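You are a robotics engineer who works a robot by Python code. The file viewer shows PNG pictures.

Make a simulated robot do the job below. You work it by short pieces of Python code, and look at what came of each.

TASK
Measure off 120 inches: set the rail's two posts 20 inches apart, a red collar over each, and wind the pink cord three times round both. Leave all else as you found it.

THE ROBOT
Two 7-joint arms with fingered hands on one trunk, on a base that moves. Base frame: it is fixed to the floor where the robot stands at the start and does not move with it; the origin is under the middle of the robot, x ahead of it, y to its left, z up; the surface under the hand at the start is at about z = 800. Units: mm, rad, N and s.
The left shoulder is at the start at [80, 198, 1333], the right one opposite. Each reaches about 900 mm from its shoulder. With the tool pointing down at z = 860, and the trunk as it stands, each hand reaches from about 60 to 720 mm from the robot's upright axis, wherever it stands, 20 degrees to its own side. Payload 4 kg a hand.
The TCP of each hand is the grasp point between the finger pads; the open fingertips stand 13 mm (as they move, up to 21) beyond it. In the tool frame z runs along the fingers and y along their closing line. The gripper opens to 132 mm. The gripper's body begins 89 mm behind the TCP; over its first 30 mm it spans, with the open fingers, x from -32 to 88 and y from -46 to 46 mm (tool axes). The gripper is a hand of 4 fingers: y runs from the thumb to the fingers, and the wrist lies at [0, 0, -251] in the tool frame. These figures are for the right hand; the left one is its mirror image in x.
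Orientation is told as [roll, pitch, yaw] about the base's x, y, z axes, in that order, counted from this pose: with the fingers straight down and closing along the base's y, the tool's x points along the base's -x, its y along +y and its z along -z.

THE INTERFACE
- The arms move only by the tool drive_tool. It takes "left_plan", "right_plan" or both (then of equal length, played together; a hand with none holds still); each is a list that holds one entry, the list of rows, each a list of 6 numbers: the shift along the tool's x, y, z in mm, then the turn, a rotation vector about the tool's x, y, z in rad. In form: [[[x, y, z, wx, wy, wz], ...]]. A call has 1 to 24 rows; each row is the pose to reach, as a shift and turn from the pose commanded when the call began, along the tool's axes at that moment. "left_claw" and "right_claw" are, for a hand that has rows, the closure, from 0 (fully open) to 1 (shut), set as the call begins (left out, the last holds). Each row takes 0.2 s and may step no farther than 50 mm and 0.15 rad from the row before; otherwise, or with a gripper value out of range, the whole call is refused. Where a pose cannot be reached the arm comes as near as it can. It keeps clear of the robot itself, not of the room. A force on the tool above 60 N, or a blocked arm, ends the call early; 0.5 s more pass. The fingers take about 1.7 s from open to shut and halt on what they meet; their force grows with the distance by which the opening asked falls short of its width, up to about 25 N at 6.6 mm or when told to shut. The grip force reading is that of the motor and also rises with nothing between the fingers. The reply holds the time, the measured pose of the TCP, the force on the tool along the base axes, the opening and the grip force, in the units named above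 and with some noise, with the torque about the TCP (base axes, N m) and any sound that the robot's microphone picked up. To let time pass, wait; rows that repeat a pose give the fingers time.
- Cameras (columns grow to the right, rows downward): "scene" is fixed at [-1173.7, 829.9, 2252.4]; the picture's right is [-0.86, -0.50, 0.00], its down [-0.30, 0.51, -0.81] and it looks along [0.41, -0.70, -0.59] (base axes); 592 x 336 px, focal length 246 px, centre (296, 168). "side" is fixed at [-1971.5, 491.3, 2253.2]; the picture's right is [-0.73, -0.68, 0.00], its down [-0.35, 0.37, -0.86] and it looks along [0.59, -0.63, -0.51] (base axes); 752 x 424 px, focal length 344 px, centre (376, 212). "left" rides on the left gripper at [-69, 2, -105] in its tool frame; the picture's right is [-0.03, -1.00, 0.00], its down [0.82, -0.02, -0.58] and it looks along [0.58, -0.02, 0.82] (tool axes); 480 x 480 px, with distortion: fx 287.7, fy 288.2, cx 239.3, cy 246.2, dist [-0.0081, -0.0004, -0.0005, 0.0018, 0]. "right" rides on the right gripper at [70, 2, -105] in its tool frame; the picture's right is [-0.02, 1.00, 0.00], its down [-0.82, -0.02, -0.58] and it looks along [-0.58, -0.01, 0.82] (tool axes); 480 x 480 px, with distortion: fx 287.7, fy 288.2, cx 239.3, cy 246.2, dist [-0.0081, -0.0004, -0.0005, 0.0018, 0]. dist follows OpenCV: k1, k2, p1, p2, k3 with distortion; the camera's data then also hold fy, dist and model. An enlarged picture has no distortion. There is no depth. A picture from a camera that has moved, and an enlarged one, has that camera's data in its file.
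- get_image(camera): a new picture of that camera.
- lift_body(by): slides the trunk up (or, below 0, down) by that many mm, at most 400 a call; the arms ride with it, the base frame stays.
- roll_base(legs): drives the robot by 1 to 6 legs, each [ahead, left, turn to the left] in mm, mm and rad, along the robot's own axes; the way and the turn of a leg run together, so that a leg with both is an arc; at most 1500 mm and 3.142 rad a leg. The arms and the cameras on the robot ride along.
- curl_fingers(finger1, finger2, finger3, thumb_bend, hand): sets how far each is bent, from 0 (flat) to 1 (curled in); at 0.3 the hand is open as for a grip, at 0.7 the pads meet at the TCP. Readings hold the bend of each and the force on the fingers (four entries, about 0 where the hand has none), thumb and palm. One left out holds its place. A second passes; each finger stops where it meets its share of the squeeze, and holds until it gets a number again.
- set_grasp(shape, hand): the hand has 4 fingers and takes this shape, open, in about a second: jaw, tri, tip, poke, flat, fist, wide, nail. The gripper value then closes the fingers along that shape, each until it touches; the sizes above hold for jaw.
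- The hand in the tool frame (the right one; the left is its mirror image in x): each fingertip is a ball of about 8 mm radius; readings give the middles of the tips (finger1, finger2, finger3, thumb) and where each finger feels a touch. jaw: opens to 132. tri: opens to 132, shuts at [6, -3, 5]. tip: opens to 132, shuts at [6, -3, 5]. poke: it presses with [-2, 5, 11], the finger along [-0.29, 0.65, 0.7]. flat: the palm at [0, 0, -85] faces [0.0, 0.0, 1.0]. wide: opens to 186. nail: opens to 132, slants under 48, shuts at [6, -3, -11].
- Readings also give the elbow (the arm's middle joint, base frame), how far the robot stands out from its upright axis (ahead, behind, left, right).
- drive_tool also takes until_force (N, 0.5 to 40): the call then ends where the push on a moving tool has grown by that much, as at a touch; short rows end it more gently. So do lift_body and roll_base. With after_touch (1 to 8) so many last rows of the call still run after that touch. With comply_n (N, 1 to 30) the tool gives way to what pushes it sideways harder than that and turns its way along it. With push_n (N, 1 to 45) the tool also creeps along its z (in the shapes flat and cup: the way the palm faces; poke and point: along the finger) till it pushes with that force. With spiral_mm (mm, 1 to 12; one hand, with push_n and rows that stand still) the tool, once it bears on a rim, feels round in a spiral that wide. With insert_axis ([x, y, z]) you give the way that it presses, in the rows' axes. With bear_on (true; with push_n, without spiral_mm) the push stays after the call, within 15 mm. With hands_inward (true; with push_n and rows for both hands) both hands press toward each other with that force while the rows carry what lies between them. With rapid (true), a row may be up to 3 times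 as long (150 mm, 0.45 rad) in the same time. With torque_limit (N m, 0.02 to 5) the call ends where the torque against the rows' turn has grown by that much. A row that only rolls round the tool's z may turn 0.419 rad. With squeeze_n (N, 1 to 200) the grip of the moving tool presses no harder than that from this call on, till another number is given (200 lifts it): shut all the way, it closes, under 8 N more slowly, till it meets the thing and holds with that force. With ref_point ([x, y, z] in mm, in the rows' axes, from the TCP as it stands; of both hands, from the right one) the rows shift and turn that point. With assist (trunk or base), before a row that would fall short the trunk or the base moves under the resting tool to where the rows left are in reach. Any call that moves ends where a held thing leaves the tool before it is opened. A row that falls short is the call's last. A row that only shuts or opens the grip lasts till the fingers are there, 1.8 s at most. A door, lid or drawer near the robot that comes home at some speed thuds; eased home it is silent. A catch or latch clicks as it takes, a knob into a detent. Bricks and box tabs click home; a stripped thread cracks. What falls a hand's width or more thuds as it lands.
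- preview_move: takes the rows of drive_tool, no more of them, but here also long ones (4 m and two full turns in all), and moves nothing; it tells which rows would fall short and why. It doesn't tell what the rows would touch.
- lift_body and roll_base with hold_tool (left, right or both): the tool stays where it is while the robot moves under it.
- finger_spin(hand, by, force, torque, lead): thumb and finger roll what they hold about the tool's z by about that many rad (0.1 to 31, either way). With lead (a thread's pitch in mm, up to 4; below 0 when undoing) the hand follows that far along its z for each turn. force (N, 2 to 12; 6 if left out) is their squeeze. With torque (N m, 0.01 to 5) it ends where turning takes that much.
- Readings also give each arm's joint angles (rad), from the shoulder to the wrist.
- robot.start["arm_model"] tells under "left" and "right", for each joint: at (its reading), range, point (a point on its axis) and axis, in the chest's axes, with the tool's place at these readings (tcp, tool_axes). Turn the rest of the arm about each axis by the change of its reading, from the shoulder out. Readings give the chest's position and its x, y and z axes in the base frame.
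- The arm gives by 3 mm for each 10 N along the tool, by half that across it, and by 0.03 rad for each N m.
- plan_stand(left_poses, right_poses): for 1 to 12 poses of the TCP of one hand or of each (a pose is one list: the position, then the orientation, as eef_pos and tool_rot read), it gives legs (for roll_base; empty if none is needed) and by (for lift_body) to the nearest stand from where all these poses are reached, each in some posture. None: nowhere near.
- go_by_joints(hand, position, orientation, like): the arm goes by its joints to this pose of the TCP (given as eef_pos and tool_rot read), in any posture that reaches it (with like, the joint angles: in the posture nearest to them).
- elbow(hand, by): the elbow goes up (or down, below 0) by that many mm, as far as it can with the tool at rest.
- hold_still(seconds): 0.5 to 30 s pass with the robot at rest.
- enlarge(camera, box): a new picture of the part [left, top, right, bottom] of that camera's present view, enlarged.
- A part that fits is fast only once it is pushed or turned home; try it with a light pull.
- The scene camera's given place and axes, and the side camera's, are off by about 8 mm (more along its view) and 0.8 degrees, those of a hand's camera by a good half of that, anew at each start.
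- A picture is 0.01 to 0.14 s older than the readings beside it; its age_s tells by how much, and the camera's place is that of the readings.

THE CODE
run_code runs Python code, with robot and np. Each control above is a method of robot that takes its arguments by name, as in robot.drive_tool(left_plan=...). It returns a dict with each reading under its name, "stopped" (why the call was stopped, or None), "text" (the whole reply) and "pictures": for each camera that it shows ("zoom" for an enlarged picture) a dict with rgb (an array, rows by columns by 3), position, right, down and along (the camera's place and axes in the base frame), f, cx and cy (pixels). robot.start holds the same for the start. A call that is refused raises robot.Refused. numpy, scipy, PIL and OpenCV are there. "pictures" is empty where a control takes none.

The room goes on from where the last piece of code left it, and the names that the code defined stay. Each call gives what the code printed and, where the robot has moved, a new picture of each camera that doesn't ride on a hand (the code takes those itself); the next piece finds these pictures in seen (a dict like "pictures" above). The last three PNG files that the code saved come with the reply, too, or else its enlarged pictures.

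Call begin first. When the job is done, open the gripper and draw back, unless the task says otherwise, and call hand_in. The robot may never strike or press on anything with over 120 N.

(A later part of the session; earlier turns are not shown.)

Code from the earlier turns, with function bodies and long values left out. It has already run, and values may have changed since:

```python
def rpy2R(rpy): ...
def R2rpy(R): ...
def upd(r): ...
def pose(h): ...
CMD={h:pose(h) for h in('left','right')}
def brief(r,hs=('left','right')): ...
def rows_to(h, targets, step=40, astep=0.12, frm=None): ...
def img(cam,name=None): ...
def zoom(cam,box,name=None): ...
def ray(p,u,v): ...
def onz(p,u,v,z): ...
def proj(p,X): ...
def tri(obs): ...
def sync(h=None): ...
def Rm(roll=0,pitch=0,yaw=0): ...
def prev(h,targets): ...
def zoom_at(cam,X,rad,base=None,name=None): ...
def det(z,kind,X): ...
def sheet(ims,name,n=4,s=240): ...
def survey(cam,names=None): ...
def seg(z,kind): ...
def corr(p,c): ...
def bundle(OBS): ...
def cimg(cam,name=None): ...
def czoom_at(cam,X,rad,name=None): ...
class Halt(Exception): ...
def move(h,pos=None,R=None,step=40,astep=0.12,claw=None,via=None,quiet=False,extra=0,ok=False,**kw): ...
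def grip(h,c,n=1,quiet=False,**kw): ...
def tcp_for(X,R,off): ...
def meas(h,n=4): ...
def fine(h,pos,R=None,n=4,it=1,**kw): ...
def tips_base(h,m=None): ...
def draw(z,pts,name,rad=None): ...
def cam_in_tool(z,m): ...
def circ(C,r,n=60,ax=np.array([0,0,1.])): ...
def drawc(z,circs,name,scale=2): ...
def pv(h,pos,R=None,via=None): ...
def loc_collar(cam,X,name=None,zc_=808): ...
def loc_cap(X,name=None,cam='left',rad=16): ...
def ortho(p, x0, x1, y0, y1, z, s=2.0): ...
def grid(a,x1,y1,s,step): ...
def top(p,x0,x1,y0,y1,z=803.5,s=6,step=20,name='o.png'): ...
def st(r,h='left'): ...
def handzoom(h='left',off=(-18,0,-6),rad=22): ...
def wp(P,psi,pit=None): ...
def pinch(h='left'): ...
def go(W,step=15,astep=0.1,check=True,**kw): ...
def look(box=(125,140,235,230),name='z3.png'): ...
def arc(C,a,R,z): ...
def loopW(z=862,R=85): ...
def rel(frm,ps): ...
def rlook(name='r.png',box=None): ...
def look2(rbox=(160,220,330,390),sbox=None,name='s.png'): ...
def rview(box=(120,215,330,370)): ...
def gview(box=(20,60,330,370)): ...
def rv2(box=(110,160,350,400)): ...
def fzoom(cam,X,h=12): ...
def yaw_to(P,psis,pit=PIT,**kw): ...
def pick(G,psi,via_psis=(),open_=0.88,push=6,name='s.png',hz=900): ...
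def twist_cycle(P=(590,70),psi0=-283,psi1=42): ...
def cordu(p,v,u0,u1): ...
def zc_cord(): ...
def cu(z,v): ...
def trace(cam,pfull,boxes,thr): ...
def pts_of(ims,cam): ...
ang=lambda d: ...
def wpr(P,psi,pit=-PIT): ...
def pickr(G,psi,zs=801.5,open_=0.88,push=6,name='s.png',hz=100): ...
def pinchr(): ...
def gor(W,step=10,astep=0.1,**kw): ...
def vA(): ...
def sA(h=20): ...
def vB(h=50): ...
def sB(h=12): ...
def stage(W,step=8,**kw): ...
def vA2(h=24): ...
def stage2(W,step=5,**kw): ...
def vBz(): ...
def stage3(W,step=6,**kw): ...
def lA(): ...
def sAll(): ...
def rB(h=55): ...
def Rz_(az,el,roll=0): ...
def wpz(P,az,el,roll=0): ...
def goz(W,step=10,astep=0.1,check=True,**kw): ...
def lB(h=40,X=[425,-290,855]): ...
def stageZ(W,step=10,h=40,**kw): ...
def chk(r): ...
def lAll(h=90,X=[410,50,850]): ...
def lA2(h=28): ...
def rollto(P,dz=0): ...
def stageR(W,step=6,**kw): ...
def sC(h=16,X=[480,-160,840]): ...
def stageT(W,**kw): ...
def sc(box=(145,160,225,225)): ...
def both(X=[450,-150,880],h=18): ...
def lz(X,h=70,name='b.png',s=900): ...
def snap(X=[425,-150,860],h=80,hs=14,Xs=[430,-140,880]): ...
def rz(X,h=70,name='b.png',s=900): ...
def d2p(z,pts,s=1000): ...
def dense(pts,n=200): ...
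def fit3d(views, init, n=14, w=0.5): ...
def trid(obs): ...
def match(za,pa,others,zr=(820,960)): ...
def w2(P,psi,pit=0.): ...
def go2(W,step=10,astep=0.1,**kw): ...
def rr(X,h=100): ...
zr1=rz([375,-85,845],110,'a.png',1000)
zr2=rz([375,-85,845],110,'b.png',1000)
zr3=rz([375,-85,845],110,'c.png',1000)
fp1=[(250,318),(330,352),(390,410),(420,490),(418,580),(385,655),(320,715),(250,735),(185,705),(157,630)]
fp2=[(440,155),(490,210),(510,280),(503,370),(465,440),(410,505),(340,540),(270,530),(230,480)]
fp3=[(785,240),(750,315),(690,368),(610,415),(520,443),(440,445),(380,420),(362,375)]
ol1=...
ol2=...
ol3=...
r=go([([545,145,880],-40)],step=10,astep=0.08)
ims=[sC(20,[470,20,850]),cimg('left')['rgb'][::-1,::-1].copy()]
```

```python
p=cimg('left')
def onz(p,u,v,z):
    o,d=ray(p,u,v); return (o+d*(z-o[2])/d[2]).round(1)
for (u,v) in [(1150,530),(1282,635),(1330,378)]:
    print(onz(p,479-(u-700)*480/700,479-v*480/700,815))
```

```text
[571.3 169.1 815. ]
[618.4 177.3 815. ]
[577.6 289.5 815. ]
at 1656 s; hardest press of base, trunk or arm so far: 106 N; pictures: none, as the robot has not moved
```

```python
r=go([([580,90,860],-50),([582,90,822],-50)],step=8,astep=0.08); chk(r)
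T=wp([582,90,803],-50)
r=move('left',*T,step=4,until_force=2.5,ok=True); sync('left')
grip('left',0.88,n=5,quiet=True); grip('left',0.8,n=3,quiet=True)
r=move('left',CMD['left'][0]+[0,0,40],step=6,quiet=True)
a=cimg('left')['rgb'][::-1,::-1].copy()
r=move('left',CMD['left'][0]+[-40,0,110],step=20,quiet=True,claw=0.2); chk(r)
sheet([a,sC(20,[480,0,850])],'a.png',2,700)
```

```text
preview: every row is in reach
pinch [582.249  90.431 822.324] F [-0.04, 0.27, 0.28] [0.3, -0.4, 0.4] gf 11.1 j [0.117, 0.792, 0.442, 0.248, 0.463, -1.885, 1.084]
[0.117, 0.792, 0.442, 0.248, 0.463, -1.885, 1.084] [-0.182, -0.389, 1.662, 0.766, 1.23, -2.672, -1.682] ['hardest press of base, trunk or arm so far: 106 N', 'stops so far: 3']
t 1660.2 stopped None
  left pos [570.4, 104.0, 801.7] rot [0.001, 0.157, -0.877] F [-1.2, 0.4, 2.2] T [-0.01, 0.0, -0.06] w 0.0 gf 11.8
[0.131, 0.492, 1.084, 0.257, 0.782, -2.429, 1.347] [-0.182, -0.386, 1.676, 0.75, 1.239, -2.683, -1.674] ['hardest press of base, trunk or arm so far: 106 N', 'stops so far: 3']
at 1667 s; hardest press of base, trunk or arm so far: 106 N; pictures: scene, side, a.png
```

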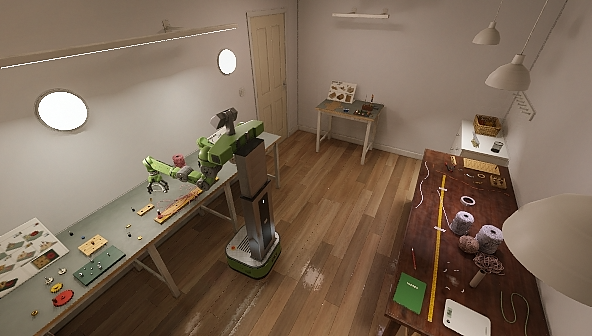

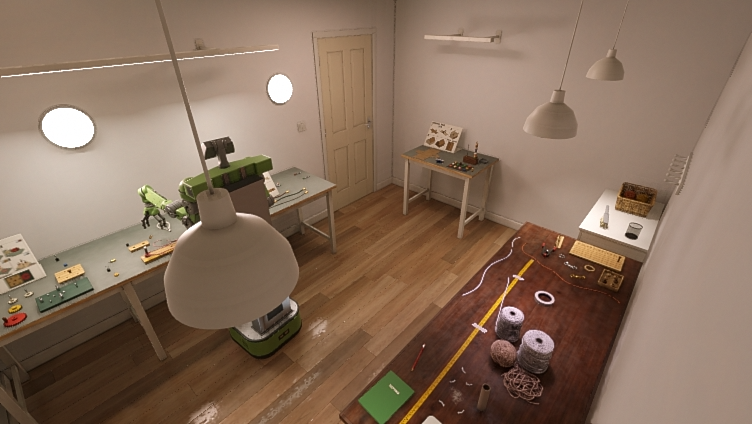

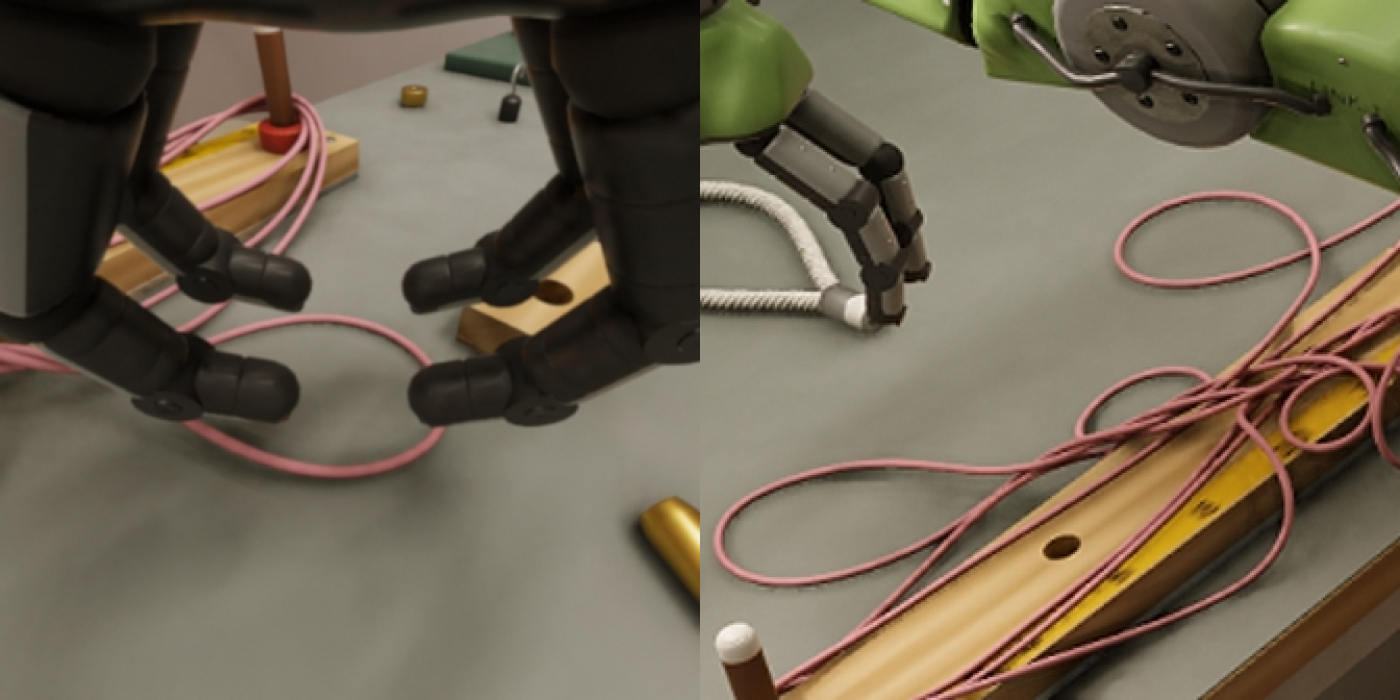

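```python
r=upd(robot.roll_base(legs=[[-60,20,0]])); sync(); print(r['robot x, y, heading'])
T=[wp([440,60,1000],-120,0.0),wp([420,0,1000],-200,0.0),wp([420,-20,1000],-265,-0.1)]
assert pv('left',*T[-1],via=T[:-1])
r=move('left',*T[-1],via=T[:-1],step=25,astep=0.14,quiet=True); chk(r)
zl1=lz([410,-60,840],120,'a.png',1100)
```

```text
[-105.4, -248.4, 0.1]
preview: every row is in reach
[-0.148, 0.037, 1.412, 0.553, 1.03, -2.693, -1.916] [-0.182, -0.375, 1.518, 0.876, 1.194, -2.628, -1.721] ['hardest press of base, trunk or arm so far: 106 N', 'stops so far: 3']
at 1675 s; hardest press of base, trunk or arm so far: 106 N; pictures: scene, side, a.png
```

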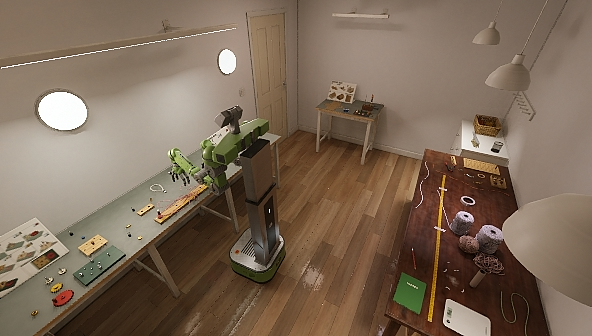

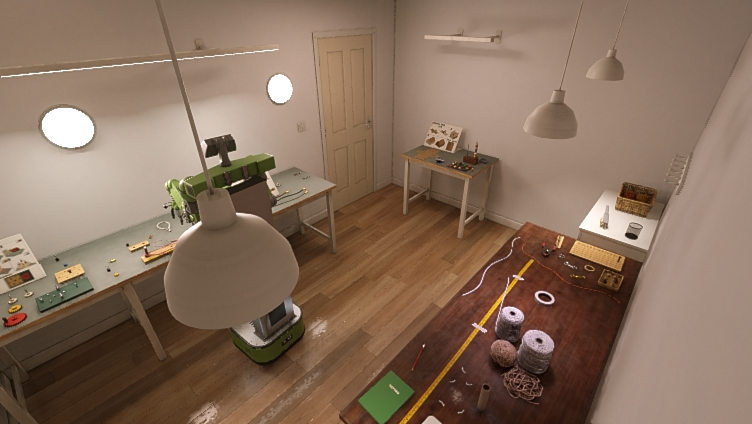

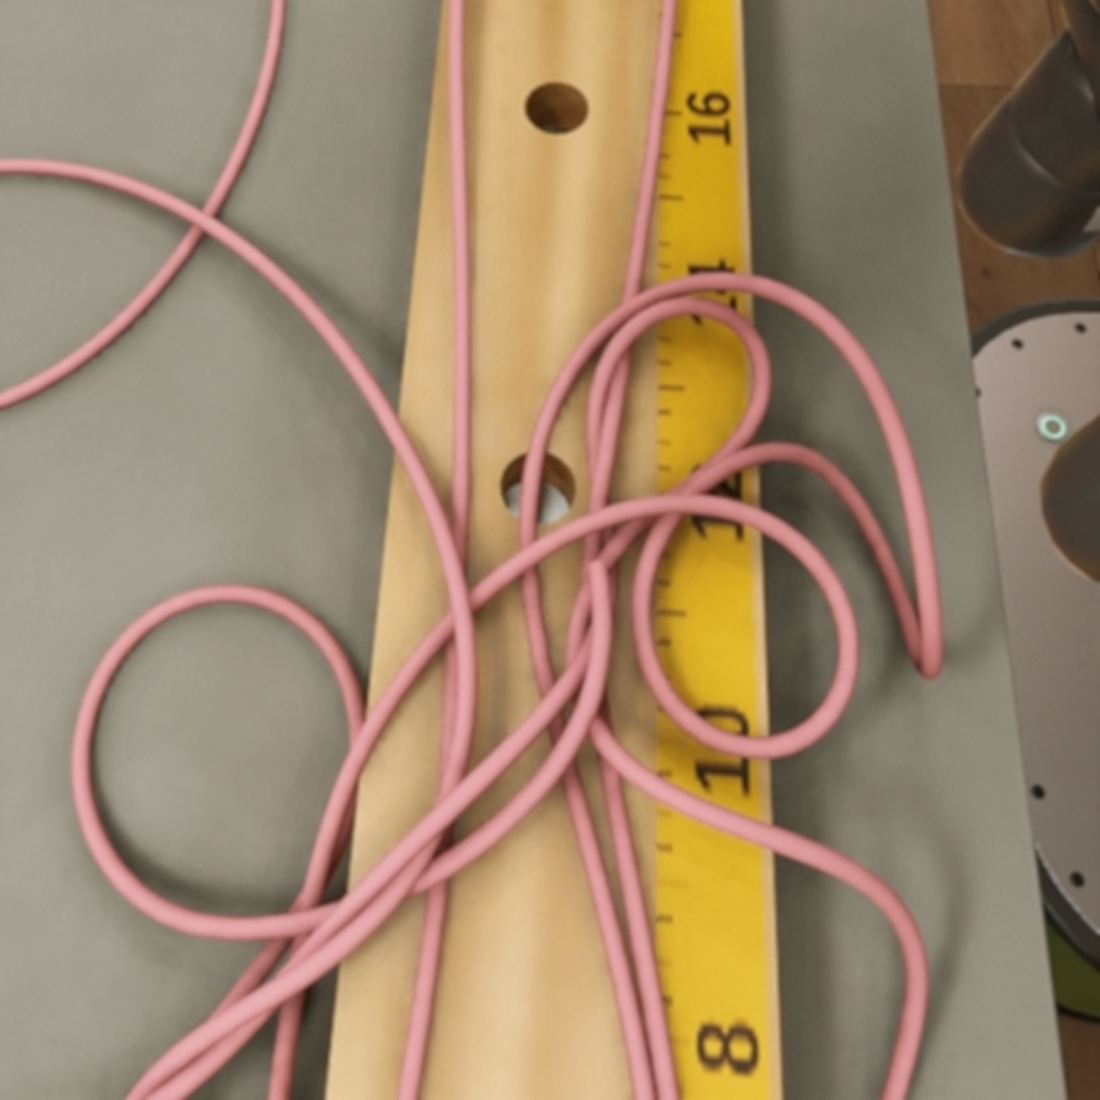

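```python
r=upd(robot.set_grasp(shape='tip',hand='left')); print(r['left_fingertips'])
ims=[]
for c in (0.85,1.0):
    r=grip('left',c,n=8,squeeze_n=5); ims+=[cimg('left')['rgb'][::-1,::-1].copy(),sC(14,pose('left')[0]+[0,0,30])]
sheet(ims,'a.png',2,600)
```

```text
[[-18.2, 74.2, 4.5], [17.8, 73.2, 5.6], [18.1, -74.2, 4.8], [-17.4, -73.3, 4.8]]
0.85 w 18.2 gf 0.1 tips [[-17.7, 17.3, 5.4], [17.6, 16.6, 5.0], [18.0, -17.0, 4.9], [-17.4, -17.9, 6.2]] ff [0.1, 0.0, 0.1, 0.1, 0.0, 0.0] F [0.3, -0.1, 1.2] None
1.0 w 0.0 gf 5.0 tips [[-18.0, 6.8, 5.5], [18.4, 6.0, 5.2], [17.7, -6.4, 4.5], [-18.3, -2.8, 5.6]] ff [0.0, 0.0, 0.0, 0.1, 0.0, 0.1] F [1.3, -1.1, -0.2] None
at 1683 s; hardest press of base, trunk or arm so far: 106 N; pictures: scene, side, a.png
```

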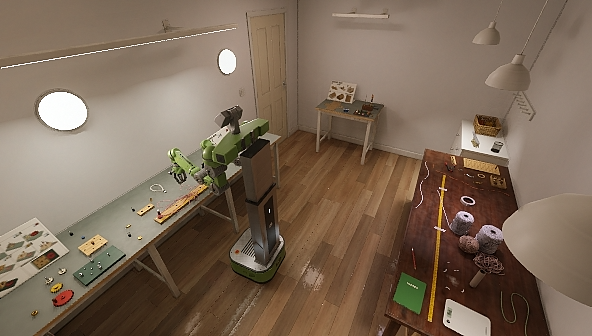

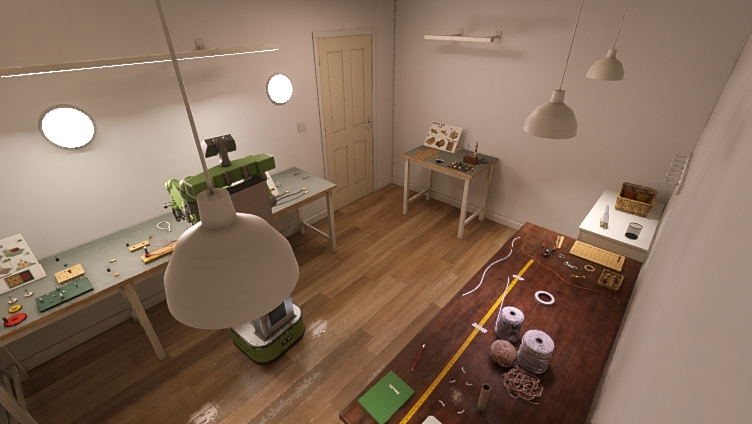

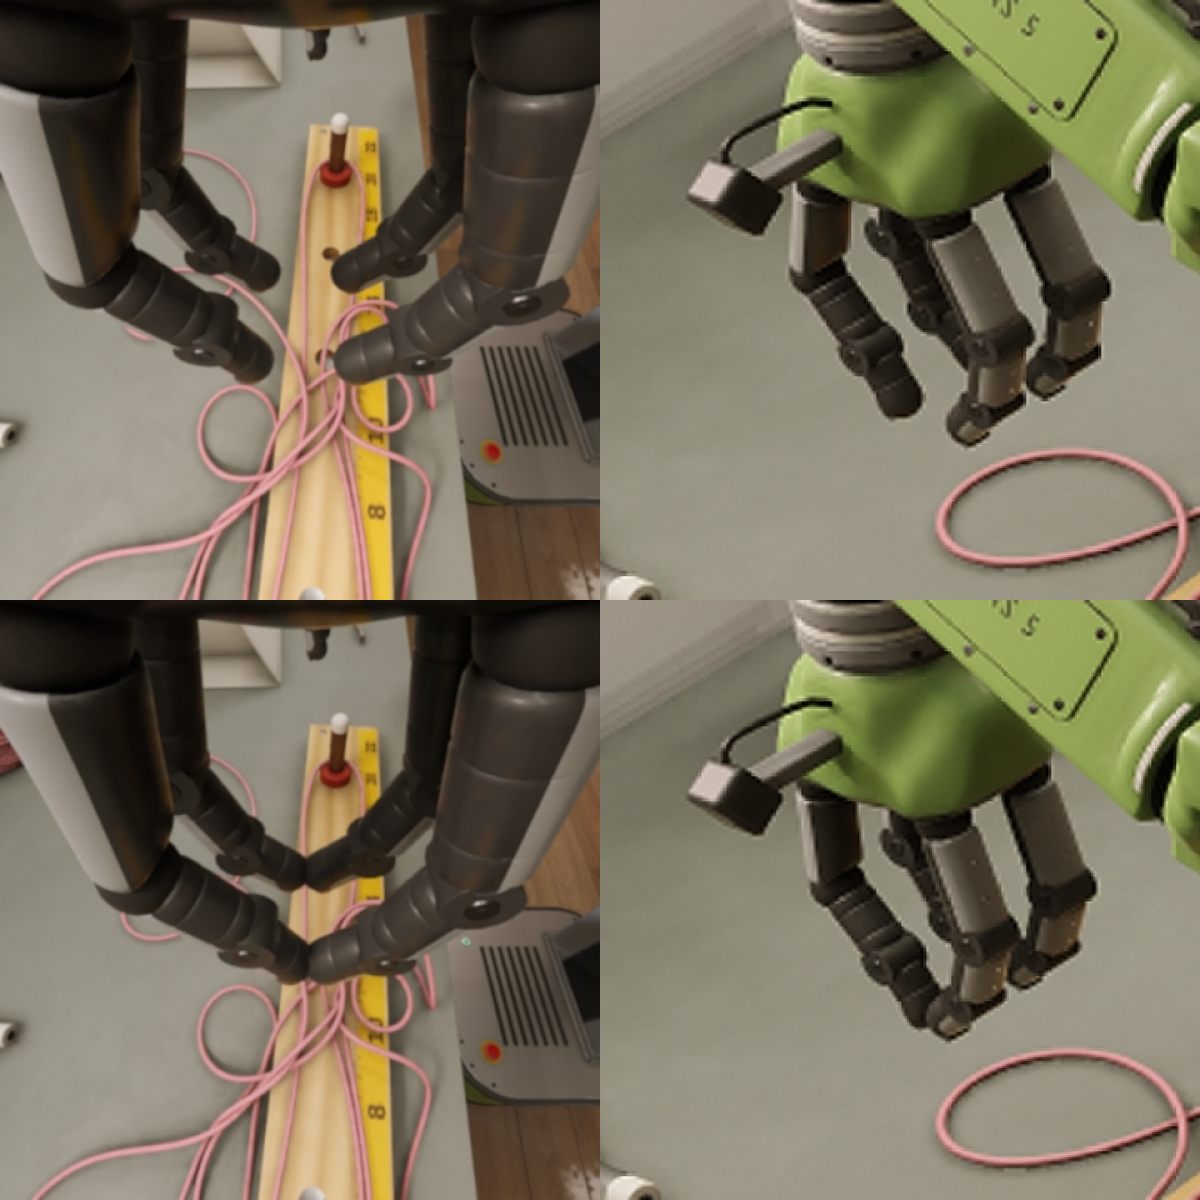

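```python
r=upd(robot.curl_fingers(finger1=0.66,thumb_bend=0.66,finger2=0.15,finger3=0.15,hand='left')); print(r['left_fingertips'],r['left_bend'])
offL=np.array([-18.,0,5.])
def wl(P,psi,pit=0.1,roll=0.):
    R=Rm(0,pit,np.radians(psi))@Rm(roll,0,0)@np.linalg.inv(Rm(0,0,0)) if False else Rm(roll,pit,np.radians(psi))
    return (np.array(P,float)-R@offL,R)
def gol(W,step=10,astep=0.1,**kw):
    T=[wl(*w) for w in W]
    assert pv('left',T[-1][0],T[-1][1],via=T[:-1])
    r=move('left',T[-1][0],T[-1][1],via=T[:-1],step=step,astep=astep,quiet=True,extra=2,**kw)
    p,R=pose('left'); print('cage',(p+R@offL).round(1),'F',r.get('left_mean force'),'j',r['left_joint angles']); return r
r=gor([([400,-420,980],90,-0.1)],step=25)
r=upd(robot.roll_base(legs=[[-70,0,0]],hold_tool='left')); sync(); print(r['robot x, y, heading'],pinchr())
r=gol([([380,-60,940],-200),([361,-71,890],-170)],step=15,astep=0.14); chk(r); print(r['left_fingertips'])
zl2=lz([361,-70,840],90,'a.png',900)
```

```text
[[-18.3, 13.1, 4.7], [17.3, 16.6, 7.2], [18.4, -16.7, 7.7], [-17.2, -11.7, 5.2]] [0.67, 0.64, 0.64, 0.67]
preview: every row is in reach
pinchr [ 403.795 -421.816  979.782] F [-0.13, -0.16, 0.05] gf 0.0 j [0.086, -0.337, 1.587, 0.787, 1.3, -2.744, -1.883]
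[-178.5, -254.3, 0.096] [ 334.395 -429.616  979.682]
preview: every row is in reach
cage [361.2 -71.5 889.2] F [0.08, 0.22, -0.28] j [-0.155, -0.065, 1.344, 0.497, 0.672, -2.066, -0.651]
[-0.155, -0.065, 1.344, 0.497, 0.672, -2.066, -0.651] [0.086, -0.335, 1.585, 0.785, 1.3, -2.744, -1.883] ['hardest press of base, trunk or arm so far: 106 N', 'stops so far: 3']
[[-16.9, 14.7, 5.2], [17.7, 90.0, -2.8], [17.9, -87.9, -1.7], [-18.3, -13.6, 3.8]]
at 1693 s; hardest press of base, trunk or arm so far: 106 N; pictures: scene, side, a.png
```

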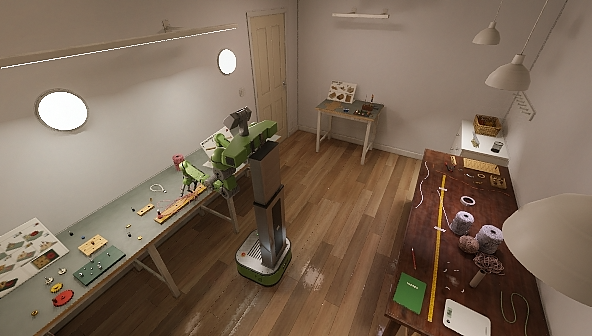

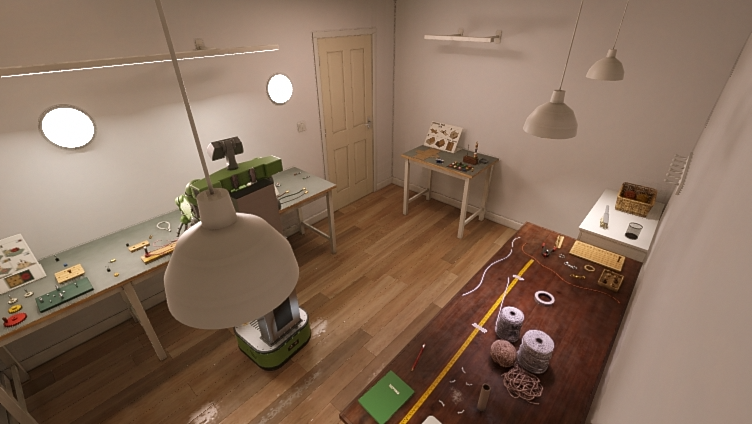

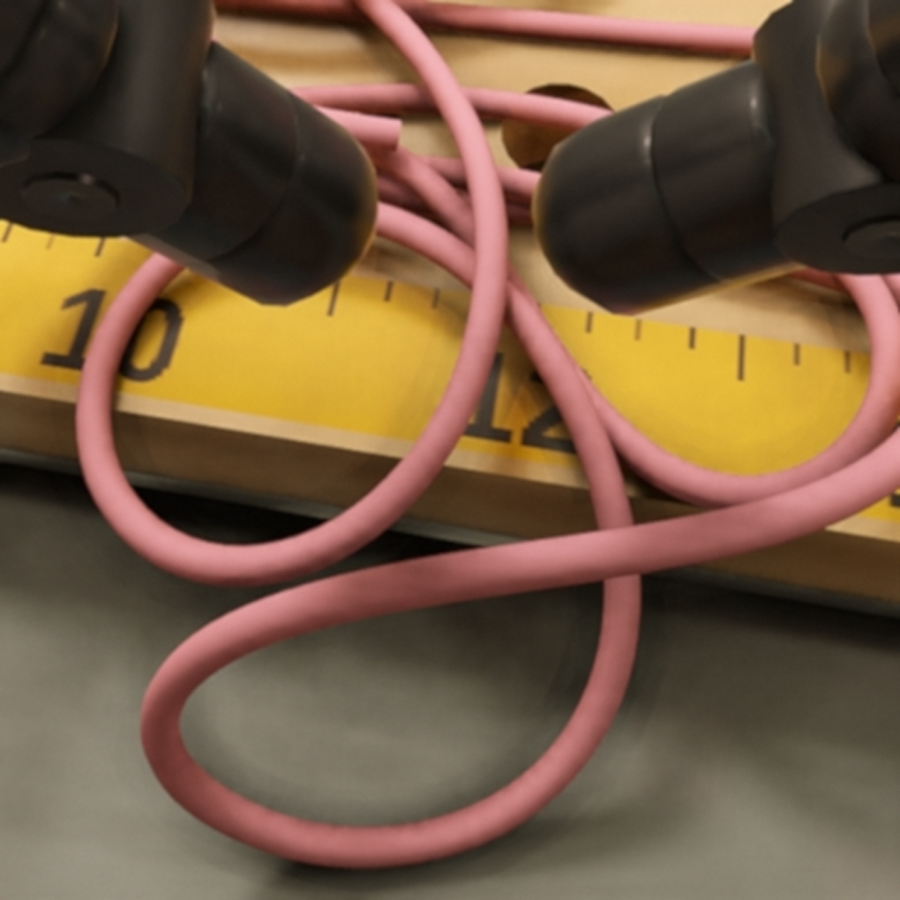

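```python
def lv(X,h=90): return lAll(h,X)
r=gol([([360.5,-69.5,852],-170)],step=8); a=lv([361,-70,840])
r=gol([([360,-69.5,832],-170)],step=4); b=lv([361,-70,840])
sheet([a,b],'a.png',2,700)
```

```text
preview: every row is in reach
cage [360.  -69.1 851.7] F [0.17, 0.07, -0.31] j [-0.152, -0.065, 1.255, 0.515, 0.614, -1.958, -0.712]
preview: every row is in reach
cage [360.5 -70.9 834.5] F [-0.53, -0.89, 5.56] j [-0.15, -0.059, 1.211, 0.518, 0.595, -1.906, -0.738]
at 1696 s; hardest press of base, trunk or arm so far: 106 N; pictures: scene, side, a.png
```

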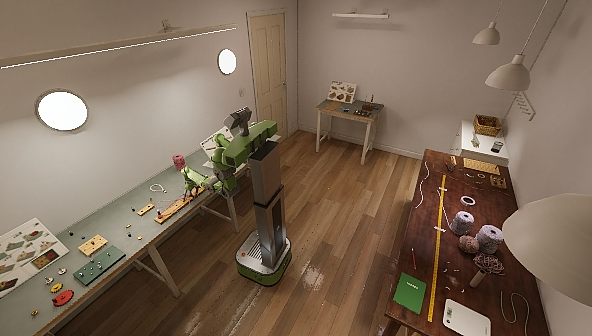

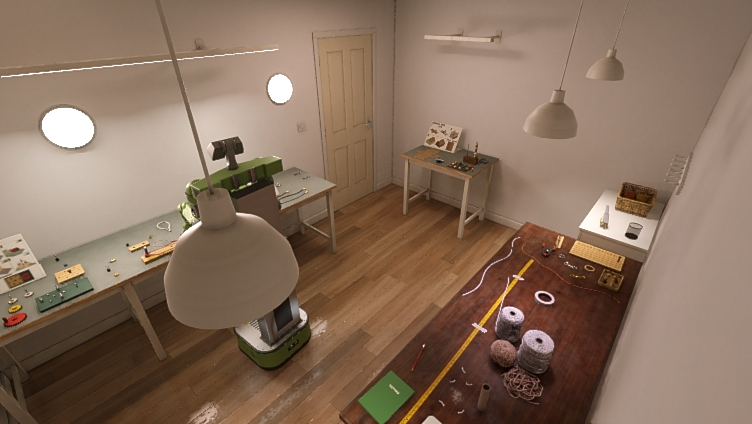

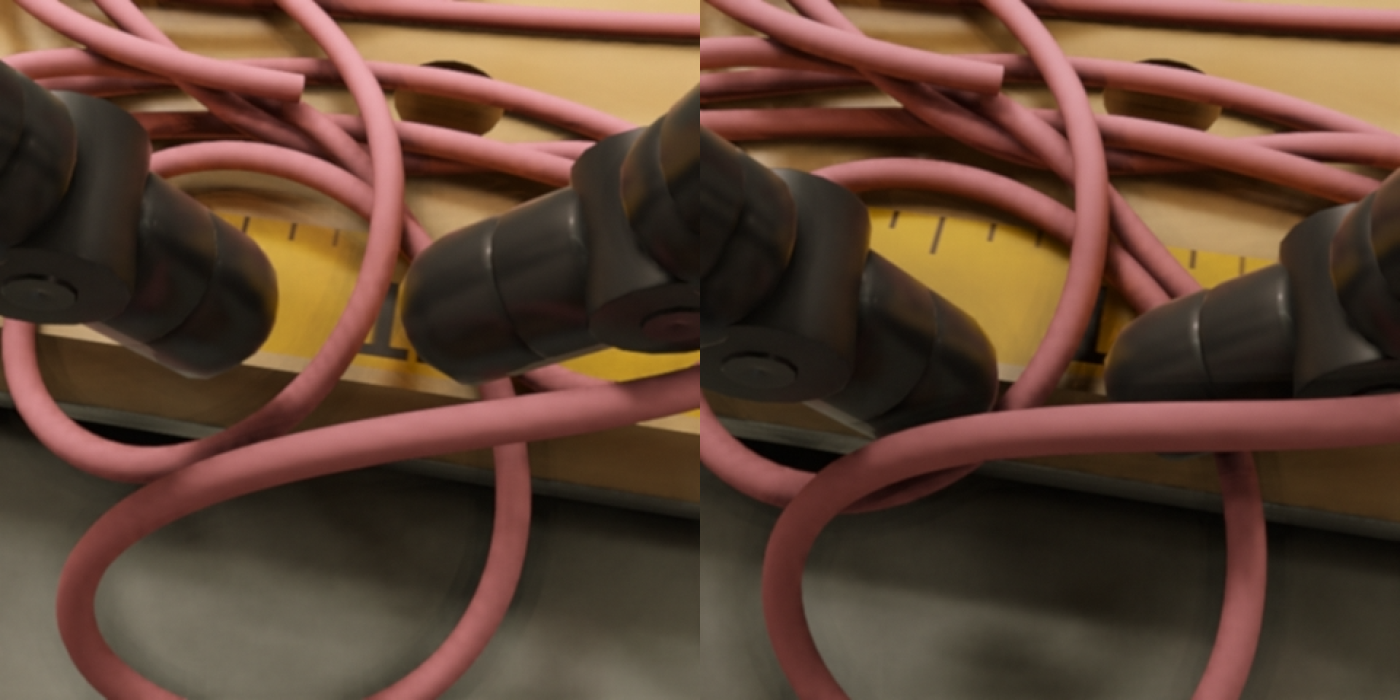

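```python
r=move('left',CMD['left'][0]+[-0.5,0,1.5],step=2,quiet=True); st(r)
r=upd(robot.curl_fingers(finger1=0.73,thumb_bend=0.73,hand='left')); st(r); a=lv([361,-70,840])
r=gol([([360,-72,850],-170)],step=3); st(r); b=lv([361,-70,850])
sheet([a,b],'a.png',2,700)
```

```text
t 1696.7 None pos [376.7, -68.2, 841.0] F [0.5, 0.0, 3.0] None w 12.6 gf 0.0 ff [0.0, 0.0, 0.1, 0.1, 0.0, 0.0] tips [-18.2, 14.2, 5.4] [-18.3, -13.6, 3.8]
t 1697.5 None pos [376.8, -67.8, 839.8] F [-0.1, -0.5, 1.6] [-0.05, -0.79, 2.38] w 0.5 gf 0.2 ff [0.5, 0.0, 0.0, 0.0, 0.0, 0.1] tips [-17.6, 8.5, 3.1] [-18.2, -6.4, 3.6]
preview: every row is in reach
cage [359.6 -72.7 848.6] F [0.28, -0.18, 0.49] j [-0.157, -0.073, 1.258, 0.517, 0.614, -1.953, -0.709]
t 1699.4 None pos [376.7, -69.7, 855.4] F [-0.6, 0.0, 0.5] [0.28, -0.18, 0.49] w 0.0 gf 0.0 ff [0.0, 0.1, 0.1, 0.1, 0.0, 0.0] tips [-17.9, 10.1, 4.3] [-17.8, -5.1, 3.2]
at 1699 s; hardest press of base, trunk or arm so far: 106 N; pictures: scene, side, a.png
```

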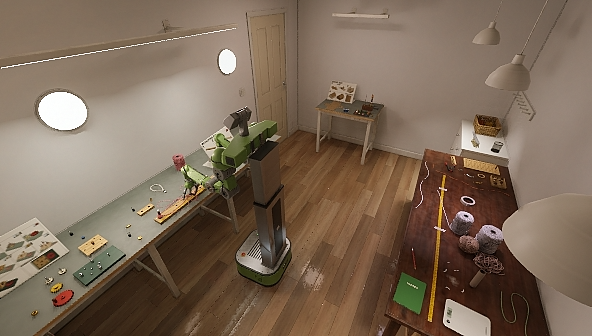

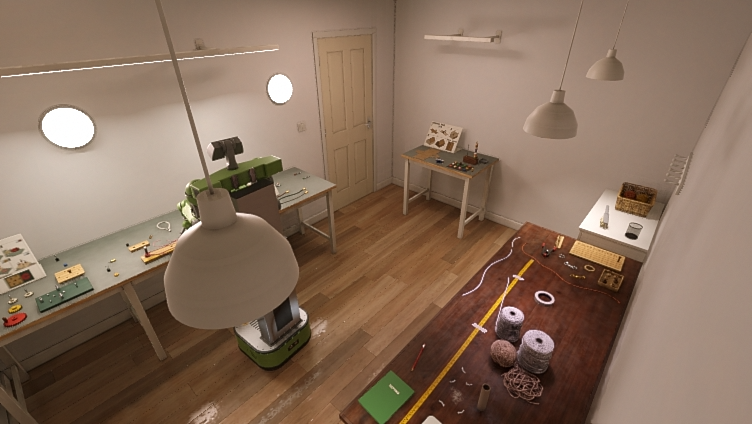

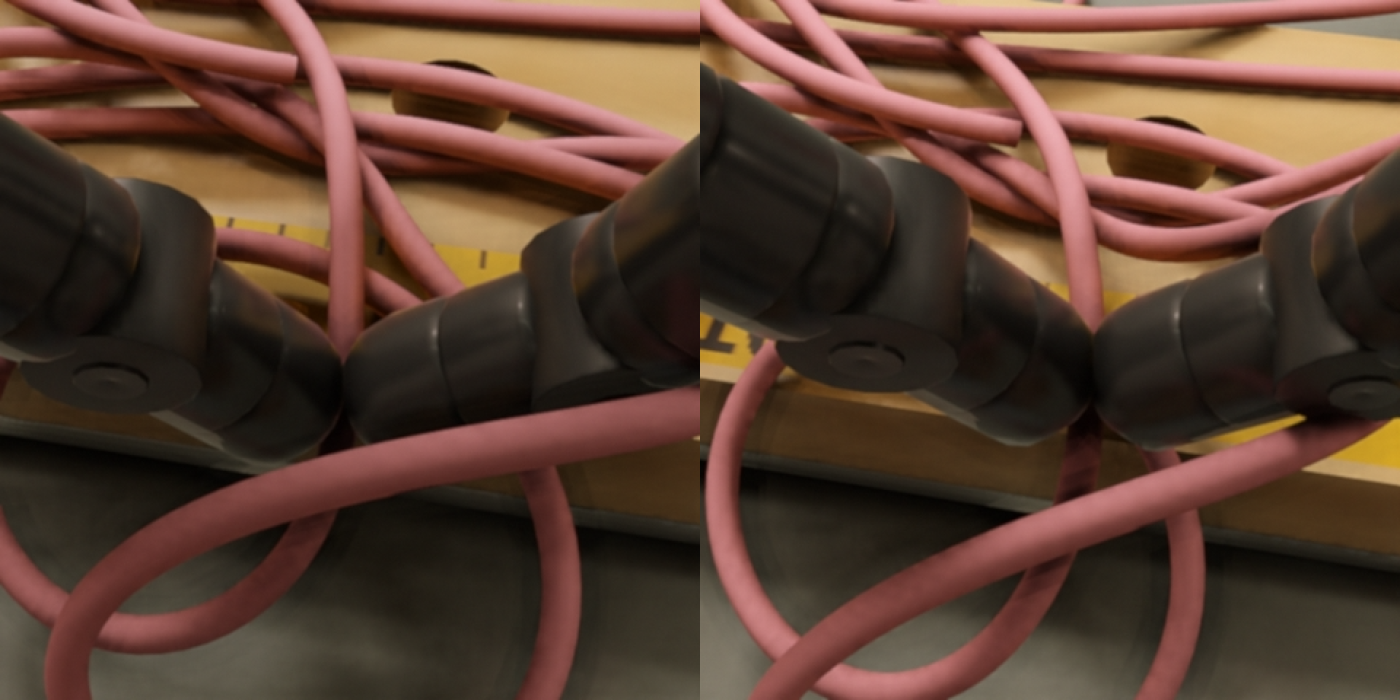

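```python
r=gol([([360,-72,890],-170)],step=8)
r=upd(robot.curl_fingers(finger1=0.55,thumb_bend=0.55,hand='left')); 
r=gol([([350,-95,900],-140)],step=12,astep=0.14)
zl1=lz([375,-80,840],100,'a.png',1000)
r=gol([([355,-50,900],-205)],step=12,astep=0.14); chk(r)
zl2=lz([375,-80,840],100,'b.png',1000)
```

```text
preview: every row is in reach
cage [360.1 -72.2 889. ] F [-0.12, -0.05, -0.05] j [-0.157, -0.079, 1.358, 0.499, 0.674, -2.063, -0.651]
preview: every row is in reach
cage [349.8 -94.9 898.5] F [0.08, -0.21, 0.03] j [-0.215, -0.117, 1.463, 0.431, 0.646, -2.108, -0.051]
preview: every row is in reach
cage [354.3 -50.5 899.7] F [0.14, 0.07, -0.23] j [-0.099, -0.089, 1.332, 0.599, 0.798, -2.169, -1.244]
[-0.099, -0.089, 1.332, 0.599, 0.798, -2.169, -1.244] [0.086, -0.335, 1.593, 0.78, 1.304, -2.747, -1.88] ['hardest press of base, trunk or arm so far: 106 N', 'stops so far: 3']
at 1706 s; hardest press of base, trunk or arm so far: 106 N; pictures: scene, side, a.png, b.png
```

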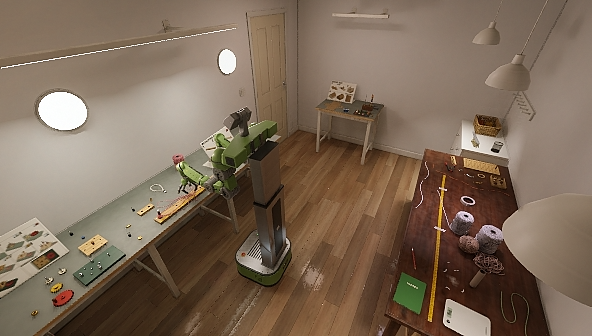

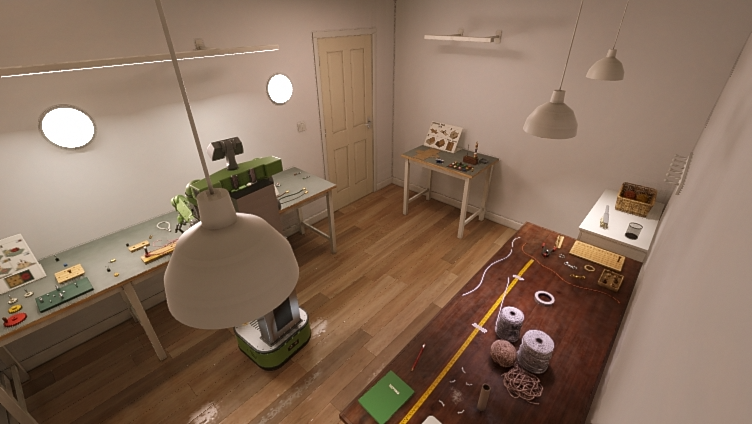

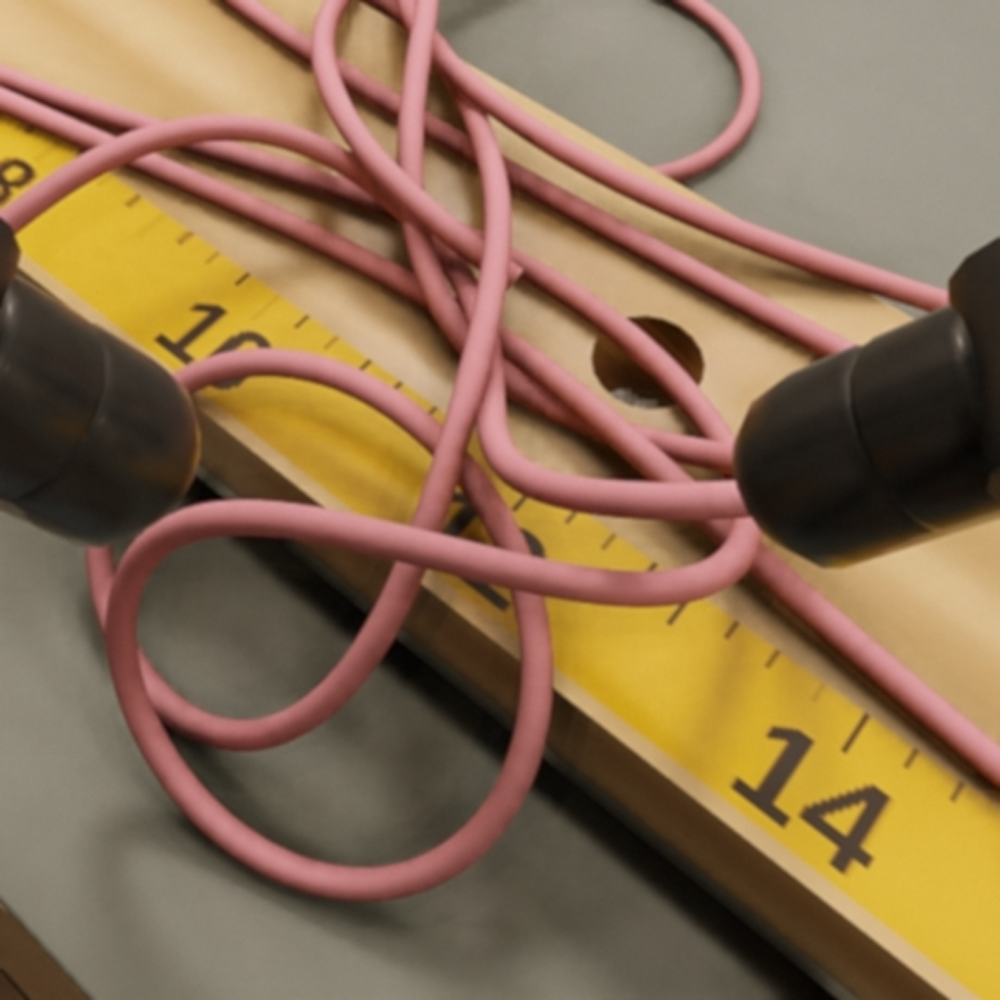

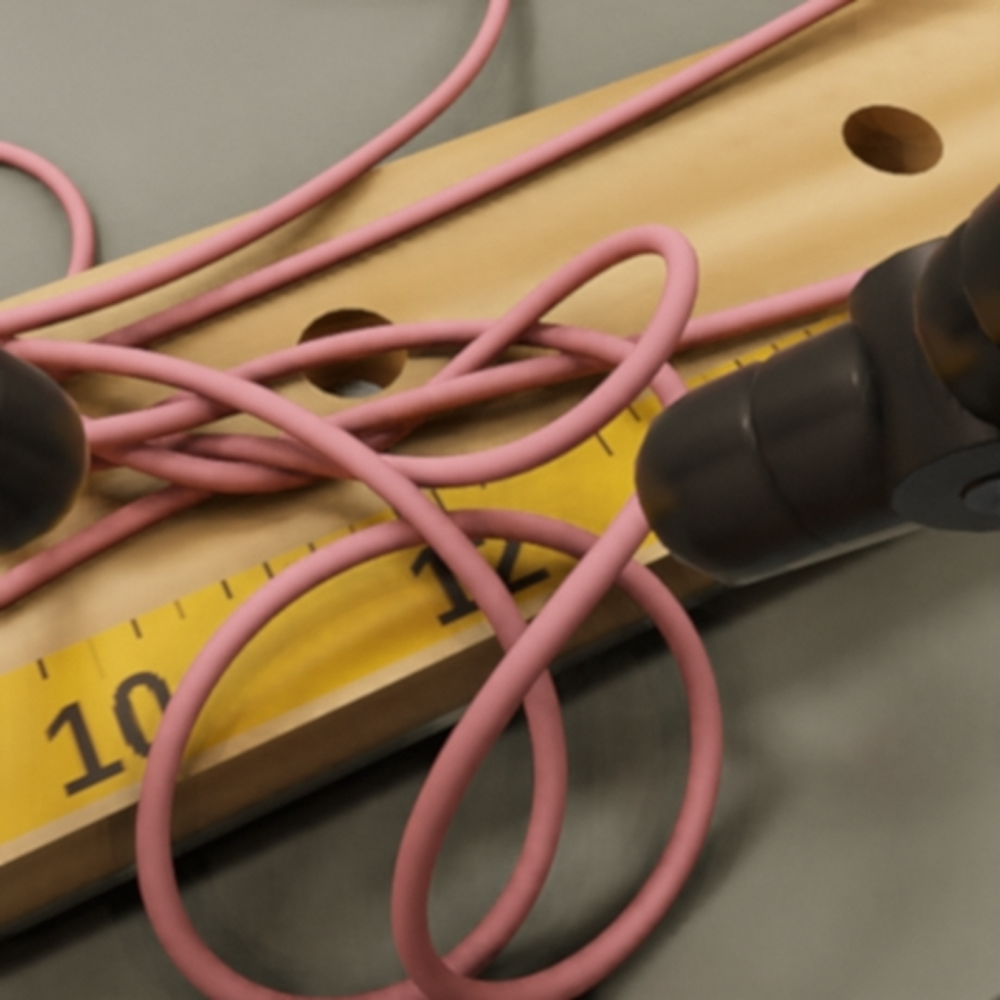

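```python
tp1=[(120,640),(135,565),(200,520),(300,520),(420,545),(550,578),(660,588),(730,565),(750,530)]
tp2=[(415,920),(430,820),(480,720),(550,630),(620,545),(680,440),(680,390)]
print(match(zl1,tp1,[(zl2,tp2)],(825,885)))
r=gol([([360,-40,950],-205)],step=15,astep=0.14)
r=upd(robot.set_grasp(shape='nail',hand='left'))
T=[wp([390,70,950],-268,0.2)]
assert pv('left',*T[-1]); r=move('left',*T[-1],step=20,astep=0.14,quiet=True,claw=0.2); chk(r)
p=cimg('left'); top(p,320,480,-140,140,z=829,s=4,step=20,name='a.png')
```

```text
[[ 333.4  -54.6  825.    10.7]
 [ 338.6  -54.7  838.5    0.2]
 [ 344.   -63.7  853.8    0.1]
 [ 348.3  -76.8  864.     0.1]
 [ 354.2  -89.   865.5    0.2]
 [ 363.5  -99.6  858.     0.1]
 [ 374.7 -107.5  849.     7.2]
 [ 384.5 -111.2  845.    32.3]
 [ 388.3 -110.9  848.    49.5]]
preview: every row is in reach
cage [359.3 -40.6 948.5] F [-0.22, -0.01, 0.23] j [-0.079, -0.042, 1.435, 0.525, 0.883, -2.3, -1.176]
preview: every row is in reach
[0.188, 0.295, 1.066, 0.513, 1.173, -2.475, -2.368] [0.086, -0.339, 1.595, 0.78, 1.304, -2.749, -1.88] ['hardest press of base, trunk or arm so far: 106 N', 'stops so far: 3']
at 1711 s; hardest press of base, trunk or arm so far: 106 N; pictures: scene, side, a.png
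```

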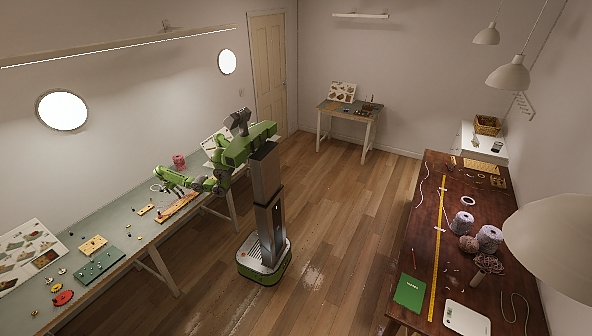

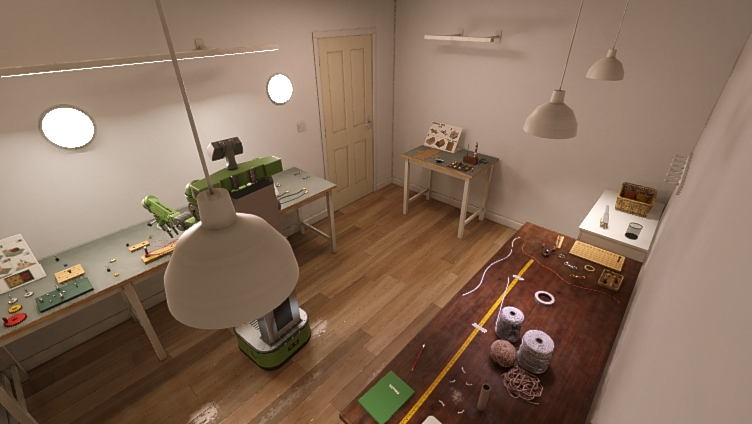

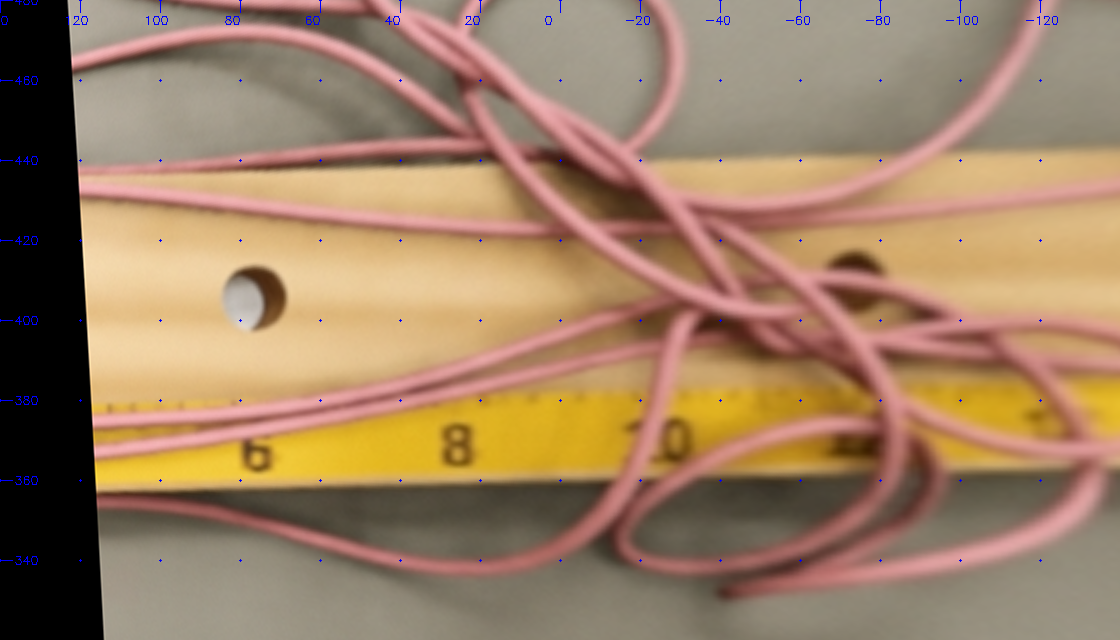

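```python
grip('left',1.0,n=9,squeeze_n=8,quiet=True)
r=go([([385,62,860],-268,0.3)],step=12)
T=wp([385,62,835],-268,0.3)
r=move('left',*T,step=4,until_force=4,ok=True); sync('left'); print(pinch()); chk(r)
r=upd(robot.set_grasp(shape='tip',hand='right'))
r=upd(robot.curl_fingers(finger1=0.3,thumb_bend=0.3,finger2=0.62,finger3=0.62,hand='right'))
off2=np.array([-18.,0,5.])
r=go2([([350,-200,960],100,-0.1),([350,-83,910],105,-0.1)],step=20); chk(r); print(r['right_fingertips'])
sheet([rr([350,-81,865],90),lAll(70,[370,-70,850])],'a.png',2,700)
```

```text
preview: every row is in reach
pinch [386.847  61.77  858.895] F [-0.07, 0.27, 0.11] [-0.6, -0.1, 0.0] gf 7.8 j [0.22, 0.293, 0.817, 0.599, 1.089, -2.231, -2.587]
t 1720.3 stopped None
  left pos [386.7, 42.8, 833.1] rot [-0.003, 0.298, 1.602] F [0.5, 0.1, 0.0] T [0.0, 0.02, -0.01] w 0.0 gf 8.2
[386.252  61.47  832.595]
[0.218, 0.318, 0.73, 0.604, 1.035, -2.147, -2.653] [0.086, -0.337, 1.595, 0.78, 1.304, -2.747, -1.88] ['hardest press of base, trunk or arm so far: 106 N', 'stops so far: 3']
preview: every row is in reach
hook [347.911 -82.228 909.304] F [0.55, 0.13, -0.15] gf 0.1 j [-0.532, 0.361, 0.906, 0.552, 0.885, -2.225, -1.957]
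[0.218, 0.312, 0.726, 0.627, 1.045, -2.162, -2.639] [-0.532, 0.361, 0.906, 0.552, 0.885, -2.225, -1.957] ['hardest press of base, trunk or arm so far: 106 N', 'stops so far: 3']
[[17.6, 74.0, 5.0], [-18.0, 36.2, 11.9], [-18.0, -36.3, 11.9], [18.7, -73.5, 4.6]]
at 1727 s; hardest press of base, trunk or arm so far: 106 N; pictures: scene, side, a.png
```

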